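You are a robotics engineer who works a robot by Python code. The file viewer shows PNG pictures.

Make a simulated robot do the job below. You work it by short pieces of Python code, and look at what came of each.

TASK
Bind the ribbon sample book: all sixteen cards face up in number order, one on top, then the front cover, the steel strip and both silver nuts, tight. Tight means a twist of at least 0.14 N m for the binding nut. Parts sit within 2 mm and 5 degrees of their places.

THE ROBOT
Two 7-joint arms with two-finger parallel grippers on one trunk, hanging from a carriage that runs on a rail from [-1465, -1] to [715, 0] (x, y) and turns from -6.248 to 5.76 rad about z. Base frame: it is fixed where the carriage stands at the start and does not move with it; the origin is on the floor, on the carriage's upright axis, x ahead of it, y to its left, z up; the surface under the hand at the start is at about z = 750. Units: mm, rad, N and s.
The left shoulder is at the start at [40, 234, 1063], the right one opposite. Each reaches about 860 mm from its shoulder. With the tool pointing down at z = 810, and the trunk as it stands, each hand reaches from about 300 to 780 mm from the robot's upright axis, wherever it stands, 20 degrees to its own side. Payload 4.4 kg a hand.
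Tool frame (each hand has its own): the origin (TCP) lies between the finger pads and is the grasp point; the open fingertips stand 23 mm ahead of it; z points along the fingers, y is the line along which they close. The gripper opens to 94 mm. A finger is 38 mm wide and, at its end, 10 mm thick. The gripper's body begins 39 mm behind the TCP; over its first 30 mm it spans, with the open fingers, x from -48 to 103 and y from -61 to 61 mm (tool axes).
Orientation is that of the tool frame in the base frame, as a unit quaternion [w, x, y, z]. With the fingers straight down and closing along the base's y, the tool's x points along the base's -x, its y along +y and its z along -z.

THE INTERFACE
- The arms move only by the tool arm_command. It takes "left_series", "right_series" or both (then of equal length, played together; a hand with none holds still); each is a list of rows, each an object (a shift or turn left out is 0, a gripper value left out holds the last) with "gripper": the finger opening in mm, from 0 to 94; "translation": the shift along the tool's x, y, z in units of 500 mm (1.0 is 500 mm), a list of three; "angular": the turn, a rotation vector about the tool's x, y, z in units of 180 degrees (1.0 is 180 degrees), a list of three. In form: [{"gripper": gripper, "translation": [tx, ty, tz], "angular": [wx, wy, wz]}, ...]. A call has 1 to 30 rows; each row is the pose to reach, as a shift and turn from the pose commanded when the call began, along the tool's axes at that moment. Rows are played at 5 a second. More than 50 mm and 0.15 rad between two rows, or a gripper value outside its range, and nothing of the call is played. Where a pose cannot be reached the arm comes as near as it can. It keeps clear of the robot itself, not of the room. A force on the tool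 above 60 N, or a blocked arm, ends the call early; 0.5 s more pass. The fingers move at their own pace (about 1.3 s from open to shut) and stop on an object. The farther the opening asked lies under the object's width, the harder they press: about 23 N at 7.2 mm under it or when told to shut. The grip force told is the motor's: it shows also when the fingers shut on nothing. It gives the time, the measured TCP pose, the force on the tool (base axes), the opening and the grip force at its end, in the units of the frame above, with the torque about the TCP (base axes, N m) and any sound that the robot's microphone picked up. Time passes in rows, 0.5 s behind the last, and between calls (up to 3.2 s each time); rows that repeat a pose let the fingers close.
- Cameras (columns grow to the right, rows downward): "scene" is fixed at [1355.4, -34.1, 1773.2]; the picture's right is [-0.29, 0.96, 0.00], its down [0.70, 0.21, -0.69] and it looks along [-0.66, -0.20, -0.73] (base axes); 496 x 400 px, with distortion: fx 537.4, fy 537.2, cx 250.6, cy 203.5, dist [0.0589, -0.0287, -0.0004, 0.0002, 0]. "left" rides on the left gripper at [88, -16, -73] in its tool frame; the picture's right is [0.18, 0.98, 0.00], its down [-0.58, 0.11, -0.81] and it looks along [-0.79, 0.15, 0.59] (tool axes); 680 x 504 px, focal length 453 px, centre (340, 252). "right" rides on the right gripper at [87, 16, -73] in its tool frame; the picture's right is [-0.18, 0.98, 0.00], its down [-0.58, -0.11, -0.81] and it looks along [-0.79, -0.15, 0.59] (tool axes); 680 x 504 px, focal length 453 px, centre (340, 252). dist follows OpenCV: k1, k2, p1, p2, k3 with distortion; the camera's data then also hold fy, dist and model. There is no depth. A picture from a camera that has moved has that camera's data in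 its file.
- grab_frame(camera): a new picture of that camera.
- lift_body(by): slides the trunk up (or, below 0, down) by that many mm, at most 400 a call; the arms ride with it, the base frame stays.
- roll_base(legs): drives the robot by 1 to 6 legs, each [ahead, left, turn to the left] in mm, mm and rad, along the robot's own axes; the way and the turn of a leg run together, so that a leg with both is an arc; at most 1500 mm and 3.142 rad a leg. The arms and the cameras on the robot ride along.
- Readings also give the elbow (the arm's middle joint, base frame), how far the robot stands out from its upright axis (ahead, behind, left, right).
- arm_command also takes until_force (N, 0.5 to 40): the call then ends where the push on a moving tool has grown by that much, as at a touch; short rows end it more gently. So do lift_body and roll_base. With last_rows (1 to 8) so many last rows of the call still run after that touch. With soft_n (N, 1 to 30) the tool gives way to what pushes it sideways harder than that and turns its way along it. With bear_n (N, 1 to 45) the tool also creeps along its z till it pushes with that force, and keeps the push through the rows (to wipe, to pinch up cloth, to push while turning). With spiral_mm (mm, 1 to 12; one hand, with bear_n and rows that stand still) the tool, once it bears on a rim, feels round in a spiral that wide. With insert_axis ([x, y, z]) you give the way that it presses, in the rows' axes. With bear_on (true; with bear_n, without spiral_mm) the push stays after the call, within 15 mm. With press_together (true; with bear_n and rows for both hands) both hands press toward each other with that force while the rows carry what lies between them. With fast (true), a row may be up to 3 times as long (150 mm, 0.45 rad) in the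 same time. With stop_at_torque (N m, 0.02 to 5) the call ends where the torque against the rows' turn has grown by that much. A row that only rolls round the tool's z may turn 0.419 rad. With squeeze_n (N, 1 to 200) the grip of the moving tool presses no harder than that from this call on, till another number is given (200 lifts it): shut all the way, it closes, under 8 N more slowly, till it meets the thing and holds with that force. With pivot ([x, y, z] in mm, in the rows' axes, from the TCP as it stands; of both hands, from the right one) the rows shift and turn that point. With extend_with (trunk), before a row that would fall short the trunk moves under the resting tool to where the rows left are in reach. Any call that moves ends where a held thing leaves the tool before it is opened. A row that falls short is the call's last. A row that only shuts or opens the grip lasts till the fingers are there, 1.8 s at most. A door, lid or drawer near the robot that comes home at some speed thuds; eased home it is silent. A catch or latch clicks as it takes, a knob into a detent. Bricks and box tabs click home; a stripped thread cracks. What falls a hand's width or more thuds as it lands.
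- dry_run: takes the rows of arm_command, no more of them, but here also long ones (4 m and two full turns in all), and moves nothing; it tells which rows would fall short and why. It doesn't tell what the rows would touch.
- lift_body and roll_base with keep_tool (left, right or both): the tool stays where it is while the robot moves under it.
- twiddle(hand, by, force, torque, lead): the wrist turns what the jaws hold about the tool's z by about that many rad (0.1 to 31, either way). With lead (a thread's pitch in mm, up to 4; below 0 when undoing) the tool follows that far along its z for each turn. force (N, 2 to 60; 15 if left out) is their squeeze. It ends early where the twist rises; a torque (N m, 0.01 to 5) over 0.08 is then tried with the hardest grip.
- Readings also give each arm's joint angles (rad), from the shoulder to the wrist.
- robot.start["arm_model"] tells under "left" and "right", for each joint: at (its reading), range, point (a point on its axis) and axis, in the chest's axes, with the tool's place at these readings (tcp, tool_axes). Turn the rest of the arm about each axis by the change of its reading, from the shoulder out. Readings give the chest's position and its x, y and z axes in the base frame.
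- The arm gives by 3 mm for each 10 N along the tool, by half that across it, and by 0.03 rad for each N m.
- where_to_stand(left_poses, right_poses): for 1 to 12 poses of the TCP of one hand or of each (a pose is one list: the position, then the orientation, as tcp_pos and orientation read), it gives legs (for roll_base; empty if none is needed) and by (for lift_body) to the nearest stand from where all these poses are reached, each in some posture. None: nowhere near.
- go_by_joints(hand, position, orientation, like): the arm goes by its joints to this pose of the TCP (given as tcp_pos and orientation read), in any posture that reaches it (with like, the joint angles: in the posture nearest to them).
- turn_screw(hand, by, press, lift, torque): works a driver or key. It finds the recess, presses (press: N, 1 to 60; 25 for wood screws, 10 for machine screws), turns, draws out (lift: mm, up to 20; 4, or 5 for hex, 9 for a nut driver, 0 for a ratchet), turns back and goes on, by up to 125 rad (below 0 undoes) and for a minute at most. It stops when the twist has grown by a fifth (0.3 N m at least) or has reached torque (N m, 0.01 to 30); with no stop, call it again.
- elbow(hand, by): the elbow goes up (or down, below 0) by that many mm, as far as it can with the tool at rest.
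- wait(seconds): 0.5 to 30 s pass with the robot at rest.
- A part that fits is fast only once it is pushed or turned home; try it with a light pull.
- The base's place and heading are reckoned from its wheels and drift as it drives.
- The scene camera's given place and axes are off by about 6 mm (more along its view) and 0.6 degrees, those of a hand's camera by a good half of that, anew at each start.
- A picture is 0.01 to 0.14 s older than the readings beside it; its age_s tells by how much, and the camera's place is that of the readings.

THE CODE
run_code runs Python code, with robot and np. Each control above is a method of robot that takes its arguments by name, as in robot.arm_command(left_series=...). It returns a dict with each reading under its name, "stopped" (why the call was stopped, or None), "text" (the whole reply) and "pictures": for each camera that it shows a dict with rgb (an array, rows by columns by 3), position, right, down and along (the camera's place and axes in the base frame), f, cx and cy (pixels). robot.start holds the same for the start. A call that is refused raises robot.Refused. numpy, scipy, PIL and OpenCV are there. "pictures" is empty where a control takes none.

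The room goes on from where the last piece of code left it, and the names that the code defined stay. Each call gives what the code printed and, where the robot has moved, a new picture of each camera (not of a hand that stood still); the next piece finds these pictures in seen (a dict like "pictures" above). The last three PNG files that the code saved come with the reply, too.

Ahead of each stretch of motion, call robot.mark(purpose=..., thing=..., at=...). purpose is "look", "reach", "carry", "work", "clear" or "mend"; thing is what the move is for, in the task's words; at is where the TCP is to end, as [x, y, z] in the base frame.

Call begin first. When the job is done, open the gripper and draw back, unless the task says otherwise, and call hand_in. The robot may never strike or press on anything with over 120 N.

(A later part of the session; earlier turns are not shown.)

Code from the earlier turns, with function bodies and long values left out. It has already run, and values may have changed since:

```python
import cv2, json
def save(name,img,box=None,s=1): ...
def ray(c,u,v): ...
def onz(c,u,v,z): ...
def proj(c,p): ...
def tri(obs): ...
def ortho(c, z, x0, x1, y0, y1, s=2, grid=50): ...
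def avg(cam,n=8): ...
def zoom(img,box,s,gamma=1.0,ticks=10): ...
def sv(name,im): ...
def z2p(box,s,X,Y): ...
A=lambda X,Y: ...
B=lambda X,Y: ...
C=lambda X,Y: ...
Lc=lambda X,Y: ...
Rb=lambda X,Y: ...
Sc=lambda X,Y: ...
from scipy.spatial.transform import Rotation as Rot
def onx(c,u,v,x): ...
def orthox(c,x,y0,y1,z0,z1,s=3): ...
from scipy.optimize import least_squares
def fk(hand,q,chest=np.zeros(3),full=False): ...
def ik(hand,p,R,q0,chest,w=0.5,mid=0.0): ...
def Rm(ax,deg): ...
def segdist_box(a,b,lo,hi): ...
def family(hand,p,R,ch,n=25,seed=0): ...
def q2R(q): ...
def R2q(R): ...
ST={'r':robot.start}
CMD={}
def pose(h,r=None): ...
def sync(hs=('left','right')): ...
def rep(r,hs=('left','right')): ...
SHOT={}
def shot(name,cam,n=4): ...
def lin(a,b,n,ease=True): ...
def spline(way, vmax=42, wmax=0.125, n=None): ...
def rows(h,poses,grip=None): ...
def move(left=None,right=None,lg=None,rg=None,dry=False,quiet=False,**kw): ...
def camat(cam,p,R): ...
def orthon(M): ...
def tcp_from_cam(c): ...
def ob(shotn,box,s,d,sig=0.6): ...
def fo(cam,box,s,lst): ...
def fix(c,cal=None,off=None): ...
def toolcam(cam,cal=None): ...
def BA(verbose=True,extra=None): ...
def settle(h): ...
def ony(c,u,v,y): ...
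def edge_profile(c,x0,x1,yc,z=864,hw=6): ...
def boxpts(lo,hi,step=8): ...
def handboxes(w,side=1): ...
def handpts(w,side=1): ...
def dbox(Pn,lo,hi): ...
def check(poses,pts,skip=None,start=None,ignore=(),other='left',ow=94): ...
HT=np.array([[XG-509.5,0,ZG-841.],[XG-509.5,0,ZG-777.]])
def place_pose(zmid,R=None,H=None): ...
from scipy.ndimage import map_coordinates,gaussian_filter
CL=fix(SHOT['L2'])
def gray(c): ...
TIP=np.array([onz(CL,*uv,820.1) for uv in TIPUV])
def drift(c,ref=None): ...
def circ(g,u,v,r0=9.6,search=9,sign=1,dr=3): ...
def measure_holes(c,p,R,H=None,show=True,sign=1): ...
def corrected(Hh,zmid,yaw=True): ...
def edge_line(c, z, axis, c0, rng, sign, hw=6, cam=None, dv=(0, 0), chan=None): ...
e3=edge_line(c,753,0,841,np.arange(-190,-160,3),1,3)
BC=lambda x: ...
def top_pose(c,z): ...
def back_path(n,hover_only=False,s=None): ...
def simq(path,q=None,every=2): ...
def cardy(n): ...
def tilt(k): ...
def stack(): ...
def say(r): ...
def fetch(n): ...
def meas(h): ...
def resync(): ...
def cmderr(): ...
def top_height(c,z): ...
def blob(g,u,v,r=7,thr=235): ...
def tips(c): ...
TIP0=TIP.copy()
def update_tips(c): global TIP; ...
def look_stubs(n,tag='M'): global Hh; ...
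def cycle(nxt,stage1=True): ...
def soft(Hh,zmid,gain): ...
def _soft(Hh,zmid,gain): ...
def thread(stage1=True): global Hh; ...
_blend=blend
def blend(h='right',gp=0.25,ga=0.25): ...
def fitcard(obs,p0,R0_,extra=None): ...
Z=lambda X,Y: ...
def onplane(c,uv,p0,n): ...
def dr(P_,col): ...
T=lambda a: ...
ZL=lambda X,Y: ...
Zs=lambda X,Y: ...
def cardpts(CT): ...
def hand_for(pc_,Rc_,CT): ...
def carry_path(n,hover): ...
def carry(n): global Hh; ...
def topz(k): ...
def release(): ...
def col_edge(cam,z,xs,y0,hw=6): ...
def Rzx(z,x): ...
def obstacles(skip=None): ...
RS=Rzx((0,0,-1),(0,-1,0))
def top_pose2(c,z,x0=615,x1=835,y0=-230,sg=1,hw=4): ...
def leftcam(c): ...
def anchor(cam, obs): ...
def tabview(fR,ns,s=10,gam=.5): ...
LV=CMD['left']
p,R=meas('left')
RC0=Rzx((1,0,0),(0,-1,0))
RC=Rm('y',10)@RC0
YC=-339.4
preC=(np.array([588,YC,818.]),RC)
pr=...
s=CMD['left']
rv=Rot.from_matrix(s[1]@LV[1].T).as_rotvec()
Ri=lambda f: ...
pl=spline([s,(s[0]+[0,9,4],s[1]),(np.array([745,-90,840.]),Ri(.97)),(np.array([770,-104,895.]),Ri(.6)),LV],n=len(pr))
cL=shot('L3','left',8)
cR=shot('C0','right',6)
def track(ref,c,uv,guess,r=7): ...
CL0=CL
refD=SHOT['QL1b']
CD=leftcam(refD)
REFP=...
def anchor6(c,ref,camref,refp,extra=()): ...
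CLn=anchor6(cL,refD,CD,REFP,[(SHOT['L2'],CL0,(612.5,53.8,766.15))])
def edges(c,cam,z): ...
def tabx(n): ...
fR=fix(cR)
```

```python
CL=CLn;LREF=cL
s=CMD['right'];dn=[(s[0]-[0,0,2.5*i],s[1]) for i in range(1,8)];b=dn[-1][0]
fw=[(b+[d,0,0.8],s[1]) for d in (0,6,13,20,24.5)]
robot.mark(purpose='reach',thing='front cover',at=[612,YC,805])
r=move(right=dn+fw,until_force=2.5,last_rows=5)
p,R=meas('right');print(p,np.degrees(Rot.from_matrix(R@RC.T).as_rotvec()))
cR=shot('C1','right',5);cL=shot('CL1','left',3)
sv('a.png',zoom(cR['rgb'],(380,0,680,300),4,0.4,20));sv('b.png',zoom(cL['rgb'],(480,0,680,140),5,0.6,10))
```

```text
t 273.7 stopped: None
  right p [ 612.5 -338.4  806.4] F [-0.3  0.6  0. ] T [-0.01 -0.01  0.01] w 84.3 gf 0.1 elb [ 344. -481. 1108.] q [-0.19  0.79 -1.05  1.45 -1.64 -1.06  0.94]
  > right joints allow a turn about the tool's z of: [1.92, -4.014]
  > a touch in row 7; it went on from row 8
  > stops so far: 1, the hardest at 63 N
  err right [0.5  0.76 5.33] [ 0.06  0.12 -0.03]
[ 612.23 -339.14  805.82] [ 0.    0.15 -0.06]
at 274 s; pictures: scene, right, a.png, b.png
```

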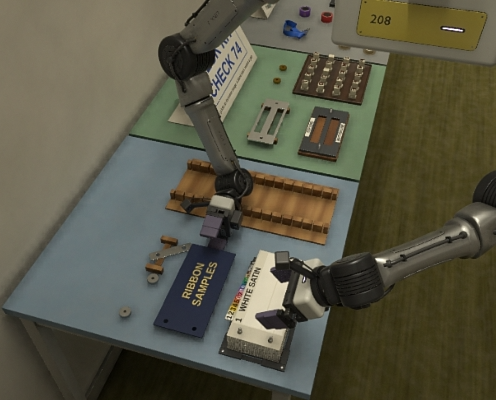

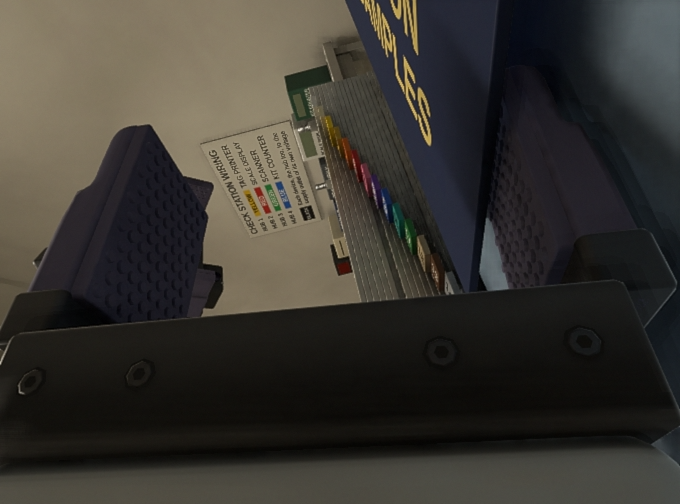

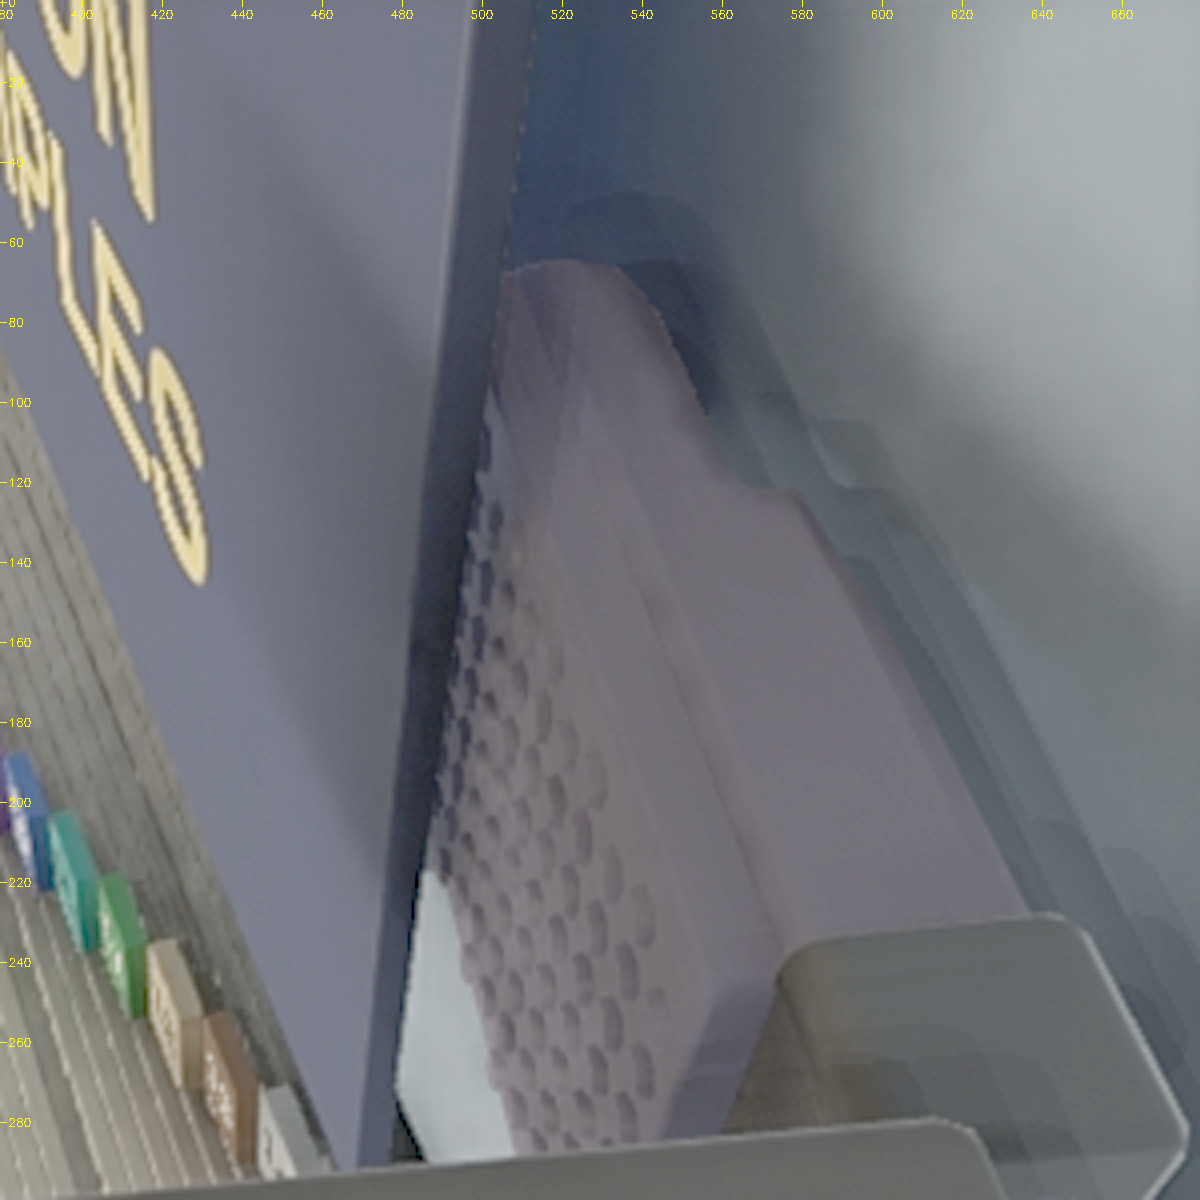

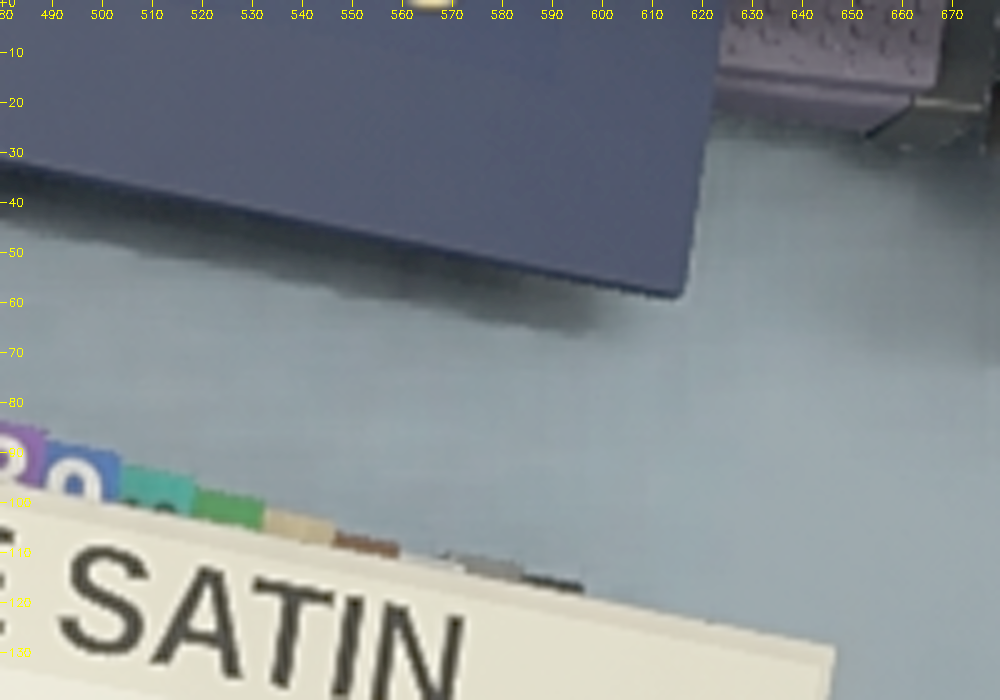

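```python
CMD['right']=(p.copy(),R.copy());s=CMD['right']
RCp=lambda a:Rm('y',a)@RC0
seq=[(s[0]+[d,0,0],RCp(a)) for d,a in((0,10),(0,10),(0.5,10.5),(1,11.2),(1.5,12),(2,12.5),(2,12.5),(2,12.5))]
robot.mark(purpose='reach',thing='front cover',at=seq[-1][0].round().tolist())
r=move(right=seq,rg=[70,56,42,28,14,0,0,0]);cR=shot('C2','right',3)
w=r['right_gripper_width']
if 1.5<w<6:
    robot.mark(purpose='carry',thing='front cover',at=[607,-174,821])
    s=CMD['right'];r=move(right=spline([s,(s[0]+[-1,0,30],RCp(9.5)),(np.array([610,YC,858.]),RCp(4))],vmax=20,wmax=.06))
    print(_blend('right',0.4,0.4))
cR=shot('C3','right',3);cS=shot('CS3','scene',6)
sv('a.png',np.hstack([zoom(SHOT['C2']['rgb'],(200,0,480,300),2.5,0.5,20),zoom(cR['rgb'],(200,0,480,300),2.5,0.5,20)]));sv('b.png',zoom(cS['rgb'],(120,190,300,380),6,0.7))
```

```text
t 275.8 stopped: None
  right p [ 614.6 -340.1  807.4] F [ 0.2 -1.1 -0.5] T [ 0.04 -0.06  0.02] w 2.6 gf 22.8 elb [ 346. -486. 1111.] q [-0.19  0.81 -1.04  1.47 -1.6  -1.03  0.91]
  > right joints allow a turn about the tool's z of: [2.094, -3.84]
  > stops so far: 1, the hardest at 63 N
  err right [ 0.37 -0.96  1.58] [-0.06 -0.16 -0.05]
t 277.2 stopped: None
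  right p [ 611.1 -339.3  858.8] F [ 0.1  0.1 -0.8] T [0.01 0.06 0.03] w 2.6 gf 22.9 elb [ 335. -503. 1129.] q [-0.24  0.87 -1.01  1.6  -1.67 -1.15  0.89]
  > right joints allow a turn about the tool's z of: [2.094, -3.84]
  > stops so far: 1, the hardest at 63 N
  err right [1.1 0.1 0.8] [-0.06 -0.05 -0.06]
(array([ 0.94, -0.39, -0.23]), array([-0.02, -0.02, -0.06]))
at 277 s; pictures: scene, right, a.png, b.png
```

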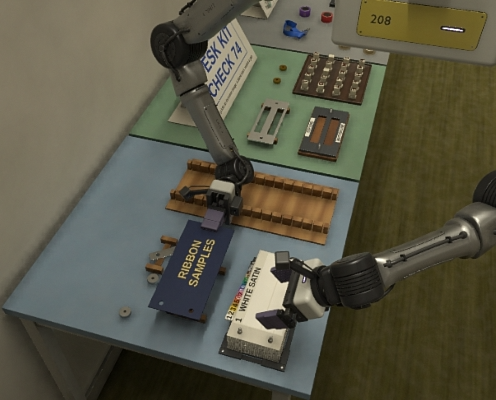

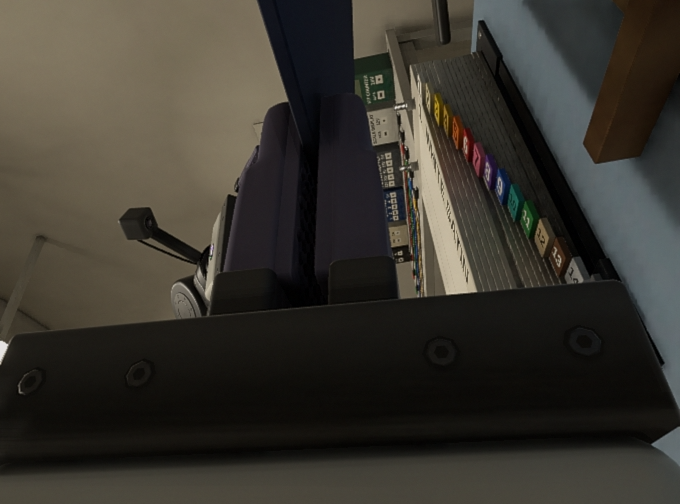

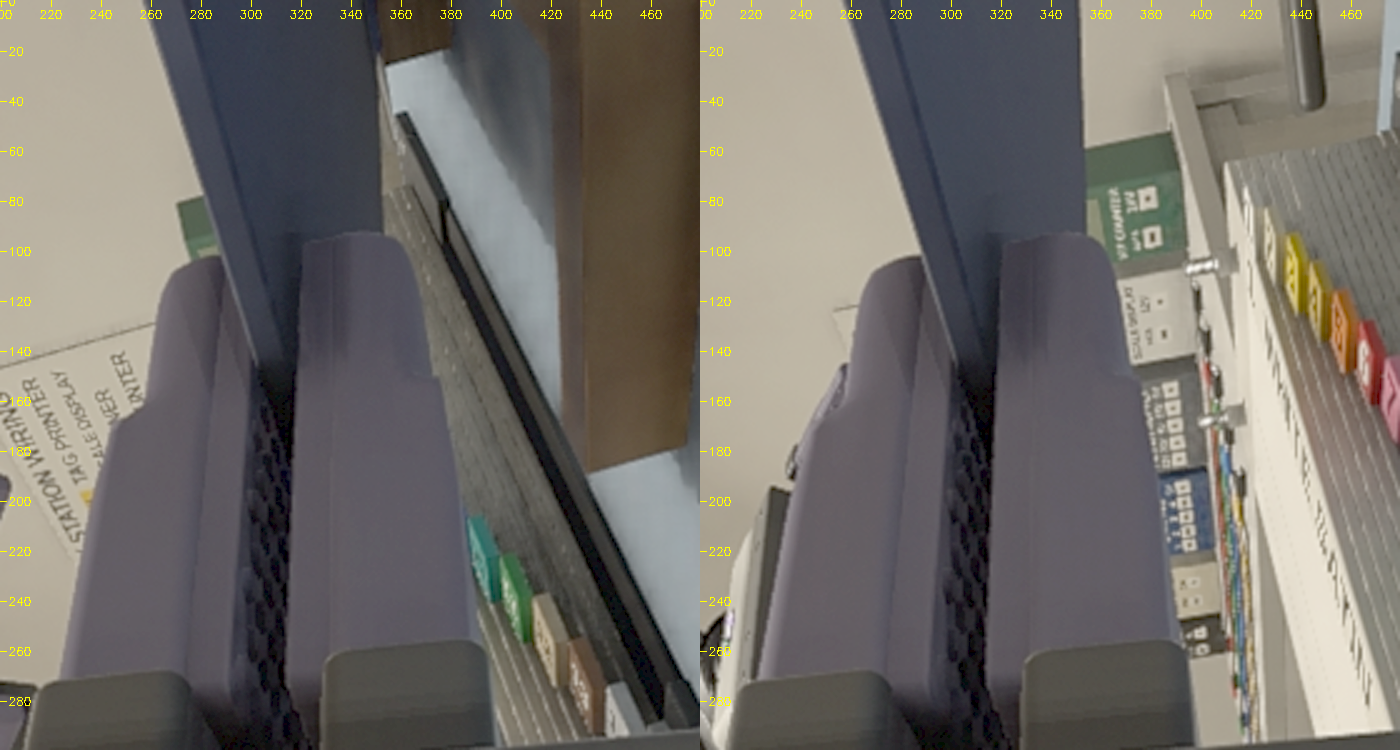

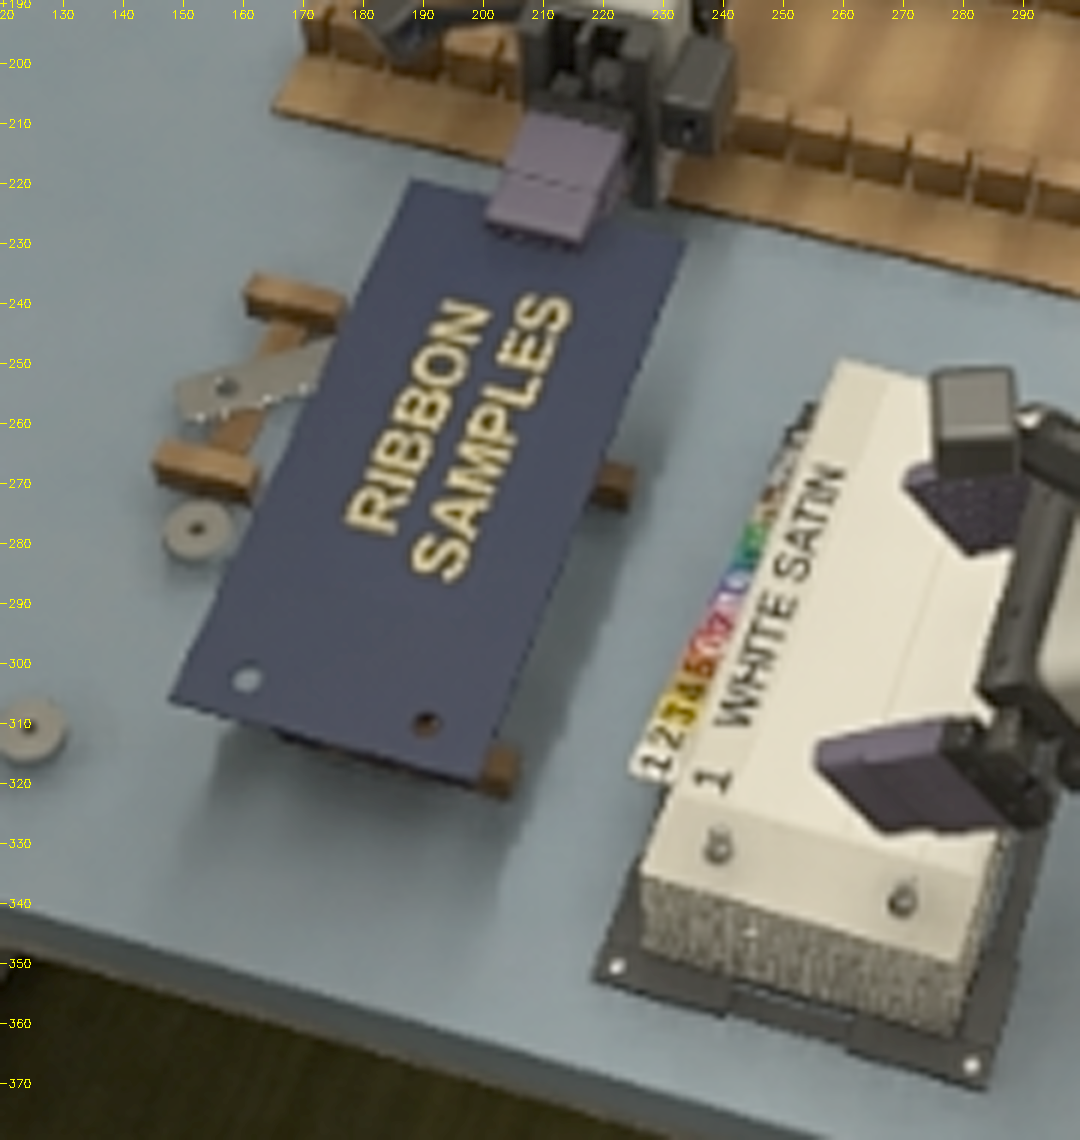

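```python
p,R=meas('right');fS=fix(cS);Z=lambda X,Y:np.array(z2p((120,190),6,X,Y))
obs=[(fS,'ft',Z(410,178),1),(fS,'fb',Z(688,242),1),(fS,'ht',Z(168,700),1),(fS,'hb',Z(483,785),1),(fS,'h1',Z(248,680),1),(fS,'h2',Z(427,723),1)]
pc,Rc=fitcard(obs,np.array([830,-339,843.]),Rm('y',4),lambda a,B:np.r_[((B.T@(p+14*R[:,2]-a))[2]+1.5)/.5,(B[:,2]@R[:,0])/.005,(B[:,2]@R[:,2])/.02])
print(pc,np.degrees(Rot.from_matrix(Rc).as_rotvec()))
HC=np.array([R.T@(pc+Rc@np.array([0,s_*32,-1.5])-p) for s_ in(-1,1)]);print(HC)
CTc=(R.T@(pc-p),R.T@Rc);assert pc[2]>834
refD=LREF
def drift(c,ref=None):
    return np.mean([track(LREF,c,uv,uv,8)-uv for uv in(np.array([248.5,261.]),np.array([270.5,75.]))],0) if c.get('cam')=='left' else None
TIPUV=proj(CL,TIP);update_tips(LREF);print(TIP-TIP0);TIPUV=proj(CL,TIP)
ST['cover_gone']=True
RPc=RCp(4);hv=(np.r_[TIP.mean(0)[:2],831]-RPc@HC.mean(0),RPc);s=CMD['right']
path=spline([s,(np.array([hv[0][0],-250,862.]),RPc),(hv[0]+[0,-5,12],RPc),hv],vmax=34)
print(hv[0],check(path,cardpts(CTc),None,s),check(path+[(hv[0]-[0,0,26],RPc)],handpts(3),None,s))
```

```text
res [ 0.   0.   0.  -0.2 -0.   0.2 -0.6 -0.4  0.2 -0.1  0.4  0.4 -0.  -0.  -0.1]
[ 832.03 -337.59  844.48] [-0.01  3.82  0.55]
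[[ 29.58  -0.58 221.82]
 [-34.41  -0.56 221.14]]
[[0.73 0.16 0.  ]
 [0.93 0.26 0.  ]]
[ 605.82 -176.27  845.88] {'cover': (79.3, 0), 'table': (79.0, 6), 'jig': (74.5, 6), 'posts': (9.3, 6), 'rackbase': (131.3, 6), 'stack': (24.9, 6), 'bits': (94.6, 0), 'left': (63.5, 4)} {'cover': (82.1, 0), 'table': (25.2, 7), 'jig': (38.5, 7), 'posts': (193.0, 7), 'rackbase': (9.8, 7), 'stack': (2.4, 7), 'bits': (75.9, 0), 'left': (134.6, 5)}
at 277 s; pictures: none, as the robot has not moved
```

```python
r=move(right=path+[hv]);c=shot('HC','left',4);p,R=meas('right')
Hh=measure_holes(c,p,R,HC,sign=-1)
sv('a.png',zoom(c['rgb'],(225,20,425,290),4,0.7))
```

```text
t 279.0 stopped: None
  right p [ 604.9 -175.8  845.9] F [ 0.1 -0.7 -0.3] T [-0.02  0.07 -0.01] w 2.6 gf 23.0 elb [ 328. -406. 1058.] q [-0.2   0.55 -1.07  1.58 -1.69 -1.16  0.59]
  > right joints allow a turn about the tool's z of: [2.269, -3.665]
  > stops so far: 1, the hardest at 63 N
  err right [-0.92  0.47  0.02] [-0.06 -0.05 -0.06]
drift [ 0.22 -0.45] uv [298.96  99.15 295.36 213.97] [array([ 9.58, 45.  ,  0.63]), array([ 9.11, 36.  ,  0.14])] z vis 805.4 z fk 830.4 
 holes-pred [  3.23   1.45 -12.52  -1.67  -1.91 -12.52] holes-tips [ 2.43  1.49 -2.17 -3.21 -1.87 -2.22]
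at 279 s; pictures: scene, right, a.png
```

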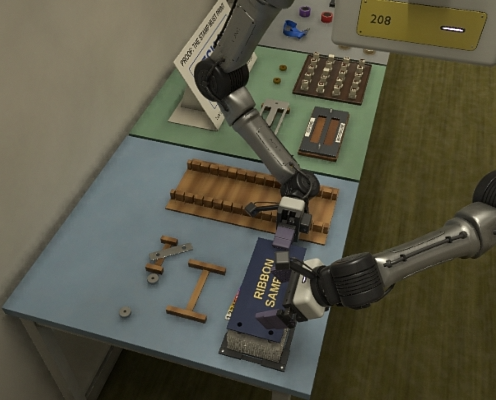

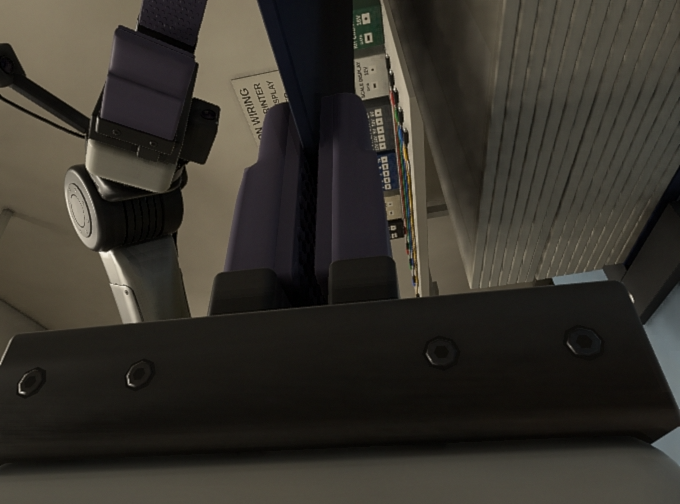

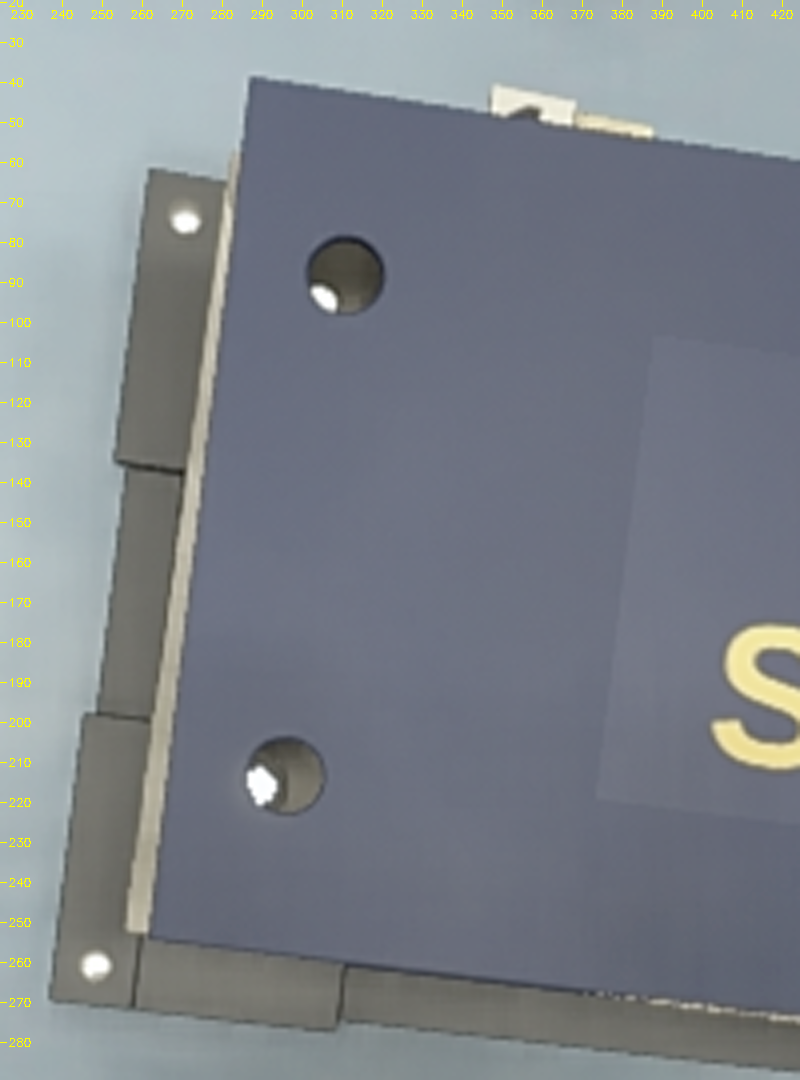

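```python
def measure_holes(c,p,R,H=None,show=True,sign=1,chan=None,spacing=64):
    H=HT if H is None else H
    pred=H@R.T+p;dv=drift(c);g=gray(c) if chan is None else chan(c);uv=[];info=[]
    for i in range(2):
        u,v=proj(CL,pred[i])+dv;r0=4.8*CL['f']/((pred[i]-CL['position'])@CL['along'])
        a=circ(g,u,v,r0,sign=sign);uv.append(a[0]-dv);info.append(np.round(a[1:],2))
    dz=pred[0,2]-pred[1,2]
    f=lambda z:np.array([onz(CL,*uv[0],z+dz/2),onz(CL,*uv[1],z-dz/2)])
    z=least_squares(lambda z:np.linalg.norm(np.diff(f(z[0]),axis=0))-spacing,[pred[:,2].mean()]).x[0]
    Hh=f(0.5*z+0.5*pred[:,2].mean())
    if show: print('drift',dv,'uv',np.ravel(uv),info,'z vis',round(z,1),'z fk',pred[:,2].mean().round(1),'\n holes-pred',(Hh-pred).ravel(),'holes-tips',(Hh-TIP).ravel())
    return Hh
blue=lambda c:3*(c['rgb'][...,2].astype(float)-c['rgb'][...,0])
Hh=measure_holes(c,p,R,HC,chan=blue)
print([z2p((225,20),4,*a) for a in((345,277),(286,775))])
def cover_edge(c,z0,slope=0):
    dv=drift(c);out=[]
    for x in np.r_[np.arange(640,780,10),np.arange(812,838,5)]:
        z=z0+slope*(827-x);a=edge_line(c,z,1,-230,np.arange(x-2,x+2.1,1),-1,5,dv=dv);out.append((x,a(x)))
    out=np.array(out);f=least_squares(lambda k:k[0]+k[1]*(out[:,0]-827)-out[:,1],[-229,0],loss='cauchy',f_scale=.3).x
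    print('cover long edge off by (holes, middle, far end)',np.array([f[0]+f[1]*(x-827)+55-BC(x) for x in(826,726,611)]));return f
cover_edge(c,Hh[:,2].mean()+1.5,np.tan(np.radians(3.9)))
```

```text
drift [ 0.22 -0.45] uv [310.61  89.09 295.65 214.1 ] [array([ 9.18, 48.  ,  0.1 ]), array([ 9.2, 46. ,  0.1])] z vis 828.7 z fk 830.4 
 holes-pred [-1.84 -1.08 -0.87 -1.43 -1.31 -0.87] holes-tips [-2.64 -1.04  9.48 -2.97 -1.27  9.43]
[(310.75, 88.75), (296.0, 213.25)]
cover long edge off by (holes, middle, far end) [-0.23 -0.69 -1.22]
at 279 s; pictures: none, as the robot has not moved
```

```python
robot.mark(purpose='carry',thing='front cover',at=[608,-175,821])
def shift_to(Hh,zmid,gain,yaw=0):
    p0,R0_=CMD['right'];m=Hh.mean(0);Rz=Rm('z',yaw);tg=np.r_[m[:2]+gain*(TIP.mean(0)-m)[:2],zmid]
    return Rz@(p0-m)+tg,Rz@R0_
a=shift_to(Hh,826.5,.9,-.25);b=shift_to(Hh,818,.9,-.25)
r=move(right=[a]+lin(a,b,3,False),until_force=2.5)
c=shot('MC','left',4);p,R=meas('right');Hh=measure_holes(c,p,R,HC,chan=blue);update_tips(c);print((Hh-TIP).ravel());cover_edge(c,Hh[:,2].mean()+1.5,np.tan(np.radians(3.9)))
if not r['stopped'] and np.linalg.norm((Hh-TIP)[:,:2],axis=1).max()<2.3 and abs(r['right_wrist_torque'][1]-.07)<.12:
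    a=shift_to(Hh,Hh[:,2].mean()-1,.6);b=shift_to(Hh,806.3,.6)
    r=move(right=[a]+lin(a,b,4,False),until_force=2.5)
    c=shot('MC2','left',4);p,R=meas('right');Hh=measure_holes(c,p,R,HC,chan=blue);cover_edge(c,Hh[:,2].mean()+1.5,np.tan(np.radians(3.9)))
sv('a.png',zoom(c['rgb'],(225,20,425,290),4,0.7));cR=shot('C4','right',3)
```

```text
t 280.2 stopped: None
  right p [ 607.9 -174.7  834.1] F [ 0.9  0.6 -0.4] T [-0.02  0.07  0.01] w 2.6 gf 23.3 elb [ 332. -403. 1053.] q [-0.19  0.53 -1.08  1.53 -1.7  -1.16  0.62]
  > right joints allow a turn about the tool's z of: [2.269, -3.665]
  > stops so far: 1, the hardest at 63 N
  err right [-0.44 -0.42 -0.23] [-0.06 -0.05  0.19]
drift [ 0.21 -0.31] uv [302.27  96.55 288.35 216.29] [array([ 8.82, 48.  ,  0.11]), array([ 8.99, 48.  ,  0.11])] z vis 817.9 z fk 819.2 
 holes-pred [-0.9  -0.71 -0.63 -0.71 -0.88 -0.63] holes-tips [ 0.88  0.04 -1.55  0.35 -0.12 -1.58]
[ 0.89  0.04 -1.55  0.41 -0.19 -1.58]
cover long edge off by (holes, middle, far end) [ 0.75  0.26 -0.3 ]
t 281.5 stopped: None
  right p [ 608.4 -175.3  823.1] F [-1.   0.4 -0.4] T [-0.01  0.03 -0.02] w 2.6 gf 23.7 elb [ 337. -395. 1050.] q [-0.18  0.51 -1.09  1.48 -1.71 -1.16  0.66]
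  > right joints allow a turn about the tool's z of: [2.269, -3.665]
  > stops so far: 1, the hardest at 63 N
  err right [ 0.45 -1.06  1.01] [ 0.05 -0.28  0.08]
drift [-0.32 -0.59] uv [301.4  102.01 287.85 217.46] [array([ 8.77, 47.  ,  0.28]), array([ 8.91, 48.  ,  0.1 ])] z vis 809.0 z fk 808.0 
 holes-pred [-1.6   0.03  0.5  -1.44  0.15  0.5 ] holes-tips [  0.82   0.02 -11.64   0.41   0.09 -11.59]
cover long edge off by (holes, middle, far end) [1.02 1.   0.98]
at 282 s; pictures: scene, right, a.png
```

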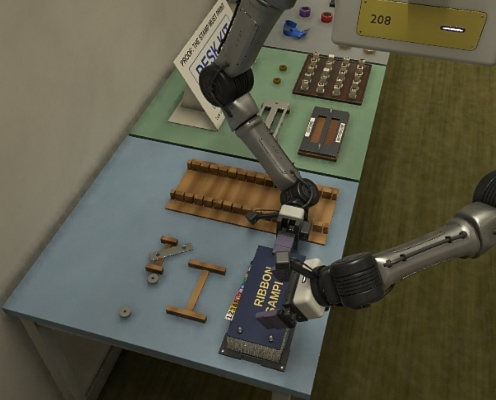

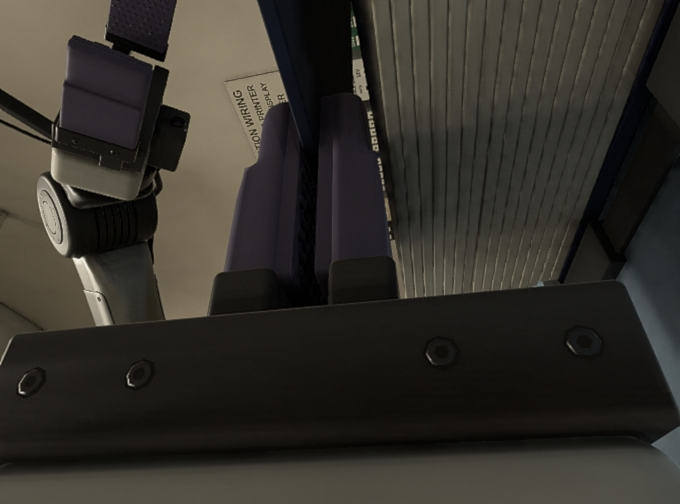

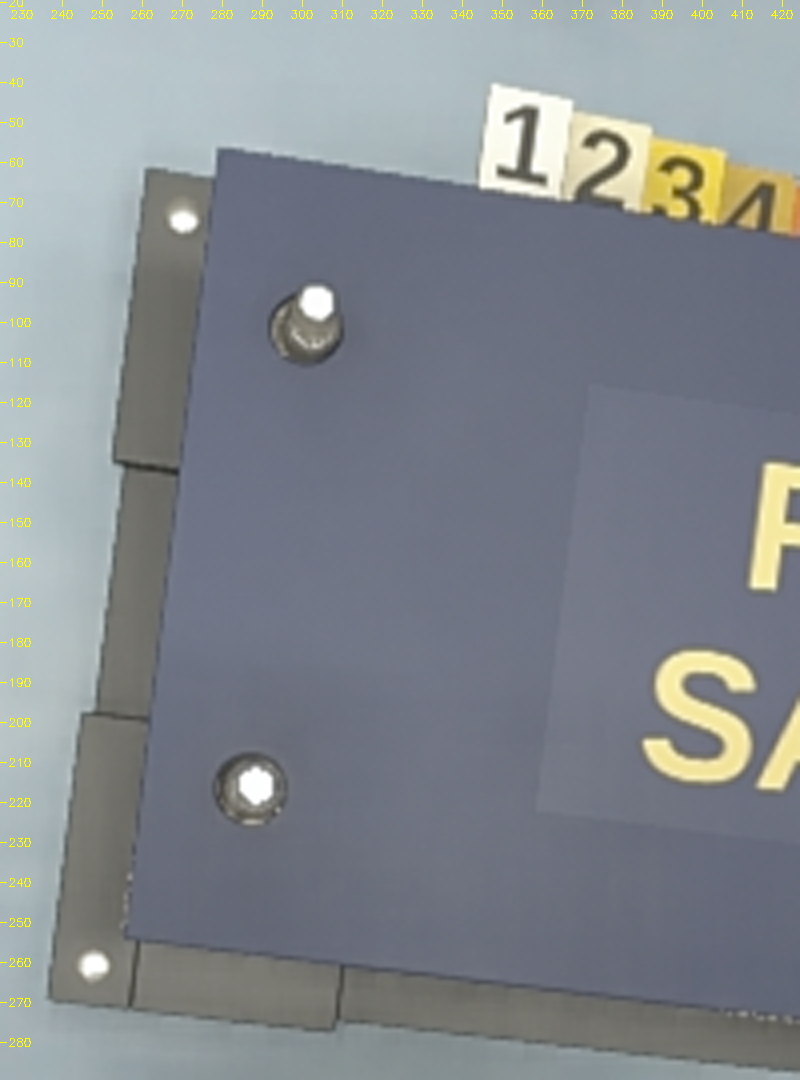

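```python
s=CMD['right'];m=Hh.mean(0);Rz=Rm('z',-0.5);t=(Rz@(s[0]-m)+m+[0,0,-0.3],Rz@s[1])
robot.mark(purpose='clear',thing='front cover',at=(t[0]+[-30,0,5]).round().tolist())
r=move(right=[t,t]+[(t[0]+[-d,0,u],t[1]) for d,u in((5,0),(13,0),(22,1),(30,6))],rg=[None,11,11,11,11,11]);print(_blend('right',0.4,0.4))
ST['top']=806.5
c=shot('DC','left',6);update_tips(c);print(TIP-TIP0);cover_edge(c,806.4);dv=drift(c)
a=edge_line(c,806.4,0,842,np.arange(-226,-208,1.5),1,4,dv=dv);b=edge_line(c,806.4,0,612,np.arange(-227,-214,1.5),-1,5,dv=dv);L=a(-220)-b(-220);print(a(-220),b(-220),'z',CL['position'][2]-(CL['position'][2]-806.4)*230/L)
sv('a.png',zoom(c['rgb'],(220,0,680,290),3,0.7,0));cR=shot('C5','right',4);sv('b.png',zoom(cR['rgb'],(280,0,680,310),3,0.45,0))
```

```text
t 283.3 stopped: None
  right p [ 577.  -173.5  829.1] F [-0.3 -0.6  0.5] T [0. 0. 0.] w 10.5 gf 0.1 elb [ 314. -397. 1055.] q [-0.24  0.52 -1.09  1.52 -1.73 -1.21  0.64]
  > right joints allow a turn about the tool's z of: [2.269, -3.665]
  > stops so far: 1, the hardest at 63 N
  err right [-0.95 -1.18  1.31] [ 0.09  0.01 -0.06]
(array([-0.99, -1.35,  0.78]), array([ 0.07,  0.02, -0.09]))
[[0.82 0.15 0.  ]
 [1.04 0.37 0.  ]]
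cover long edge off by (holes, middle, far end) [-0.22  0.11  0.5 ]
840.964218346566 611.5698632212374 z 805.7243351872105
at 283 s; pictures: scene, right, a.png, b.png
```

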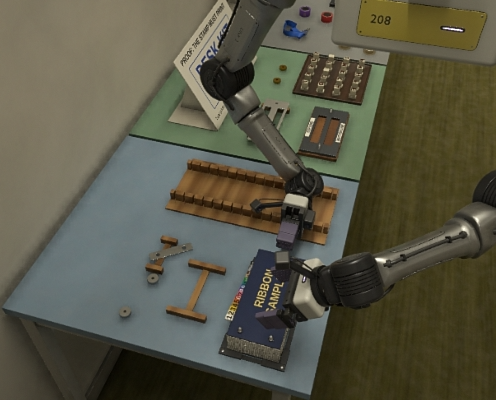

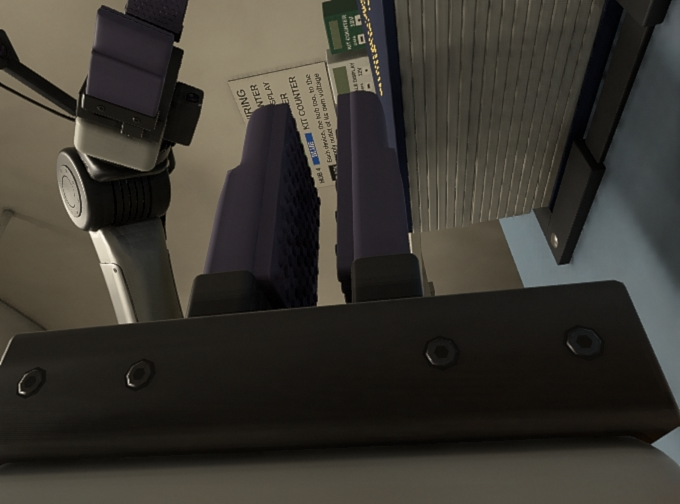

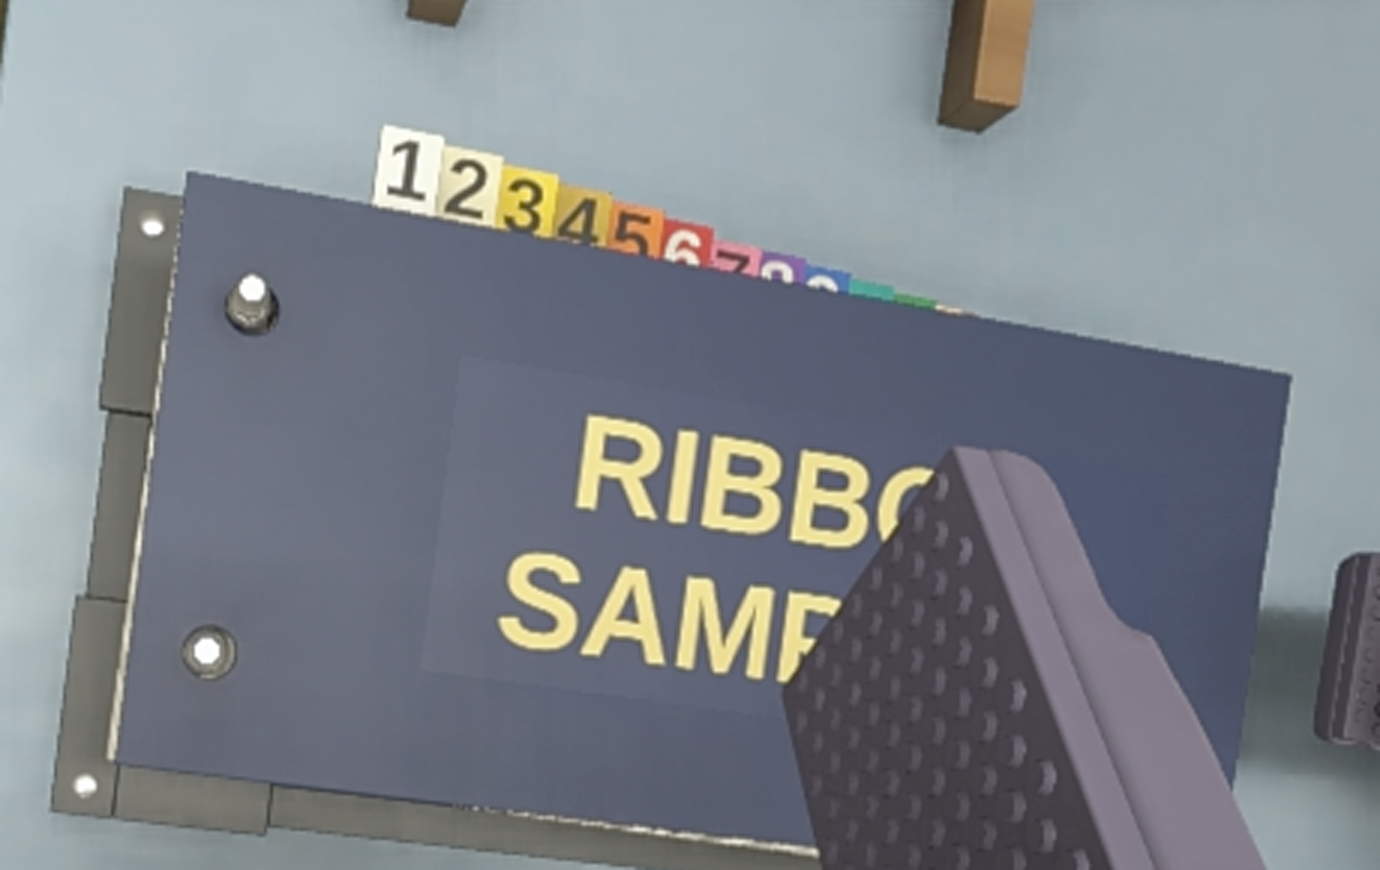

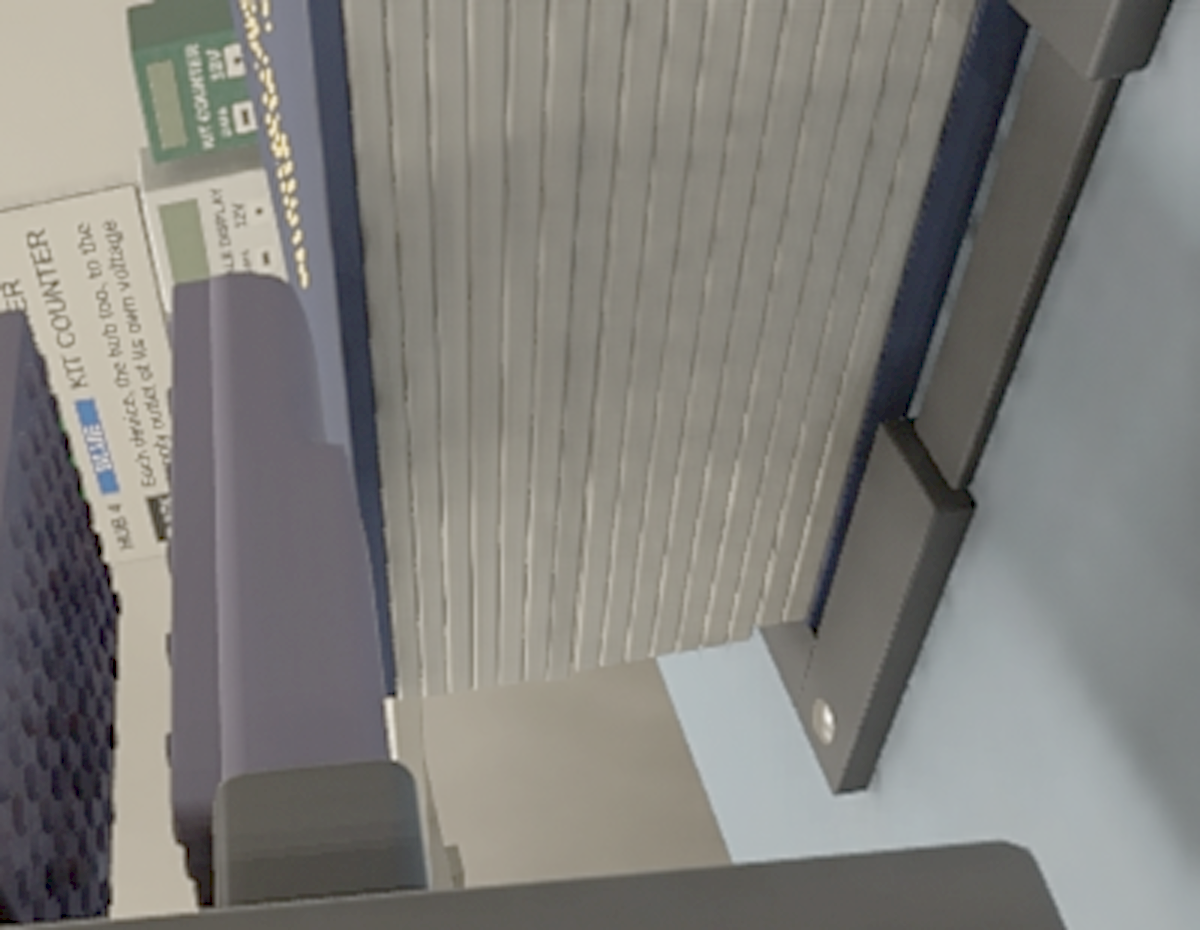

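```python
fR=fix(shot('C5b','right',12));print(fR['position'])
def orthoX(c,x,y0,y1,z0,z1,s,gam=.45):
    ys,zs=np.meshgrid(np.arange(y0,y1,1/s),np.arange(z1,z0,-1/s))
    uv=proj(c,np.stack([np.full_like(ys,x),ys,zs],-1)).astype(np.float32)
    im=cv2.remap(c['rgb'],uv[...,0],uv[...,1],cv2.INTER_CUBIC);im=(255*(im/255.)**gam).astype(np.uint8).copy()
    for y in range(int(y0),int(y1),2):
        X=int((y-y0)*s);cv2.line(im,(X,14),(X,22),(255,255,0),1)
        if y%4==0: cv2.putText(im,str(y),(X-14,11),0,0.36,(255,255,0),1)
    for z in range(int(z0),int(z1),5): cv2.putText(im,str(z),(0,int((z1-z)*s)+4),0,0.36,(255,255,0),1)
    return im
sv('a.png',orthoX(fR,611.5,-140,-100,742,814,16))
```

```text
[ 502.28 -255.98  814.84]
at 283 s; pictures: a.png
```

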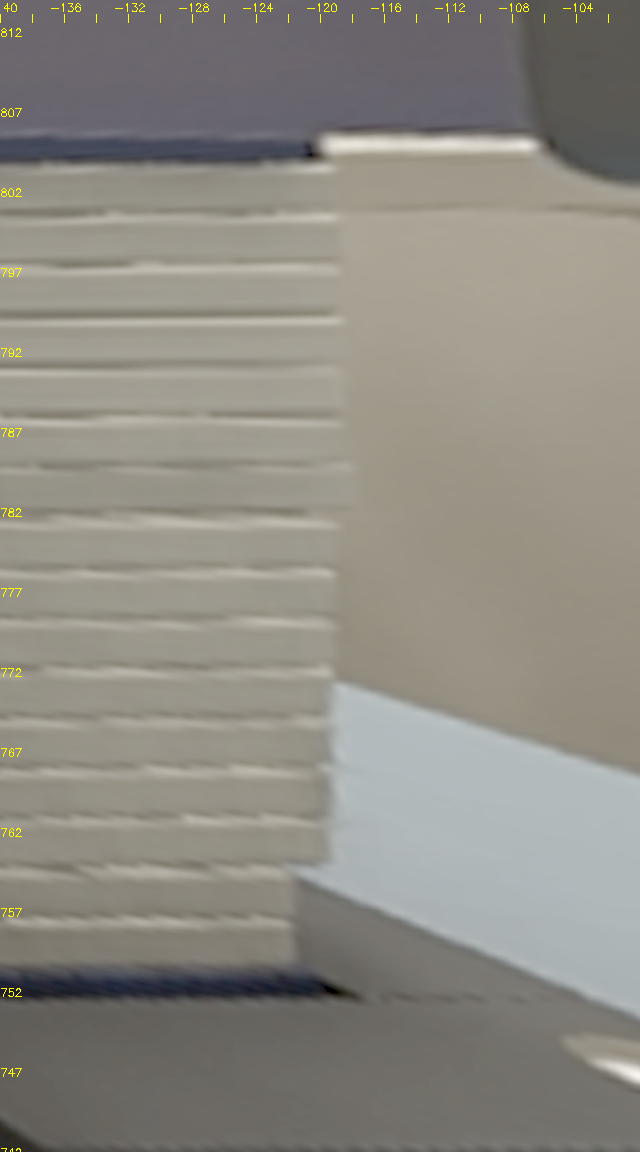

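```python
def tab_y(c,ns=range(1,12)):
    cam=leftcam(c);return {n:round(col_edge(cam,topz(17-n),tabx(n)+np.arange(-3,3.1,1),-244.8,3.0)+245.2,1) for n in ns}
print(tab_y(SHOT['DC']))
s=CMD['right'];rv=Rot.from_matrix(s[1]@RS.T).as_rotvec();Ri=lambda f:Rot.from_rotvec(rv*f).as_matrix()@RS
pre=(np.array([632,-91.5,789.]),RS)
path=spline([s,(np.array([574,-152,846.]),Ri(.7)),(np.array([596,-104,846.]),Ri(.2)),(np.array([628,-90,818.]),RS),pre],wmax=.135)
print(len(path),check(path,handpts(10),None,s))
robot.mark(purpose='reach',thing='the stack of cards, to square it',at=pre[0].tolist())
r=move(right=path,rg=0);print(_blend('right',0.4,0.4))
c=shot('N0','left',6);print(tab_y(c));sv('a.png',zoom(c['rgb'],(220,0,680,290),3,0.7,0))
```

```text
{1: np.float64(-0.2), 2: np.float64(2.0), 3: np.float64(2.5), 4: np.float64(2.4), 5: np.float64(2.4), 6: np.float64(2.8), 7: np.float64(2.1), 8: np.float64(2.9), 9: np.float64(1.4), 10: np.float64(1.3), 11: np.float64(1.4)}
14 {'cover': (112.4, 0), 'table': (16.5, 13), 'jig': (12.0, 13), 'posts': (143.9, 13), 'rackbase': (10.6, 0), 'stack': (5.9, 11), 'bits': (154.3, 0), 'left': (76.5, 12)}
t 286.5 stopped: None
  right p [633.9 -90.9 786.2] F [0.4 0.3 0.3] T [-0.01 -0.01  0.03] w 0.1 gf 18.3 elb [ 426. -330. 1028.] q [ 0.07  0.33 -0.9   1.63  0.26 -1.42 -0.69]
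  > right joints allow a turn about the tool's z of: [2.269, -3.491]
  > stops so far: 1, the hardest at 63 N
  err right [ 1.9  0.6 -2.8] [-0.16 -0.16 -0.  ]
(array([ 1.49, -0.15, -2.71]), array([-0.16, -0.11, -0.  ]))
{1: np.float64(-0.2), 2: np.float64(2.0), 3: np.float64(2.5), 4: np.float64(2.4), 5: np.float64(2.4), 6: np.float64(2.8), 7: np.float64(2.1), 8: np.float64(2.9), 9: np.float64(1.3), 10: np.float64(1.4), 11: np.float64(1.5)}
at 286 s; pictures: scene, right, a.png
```

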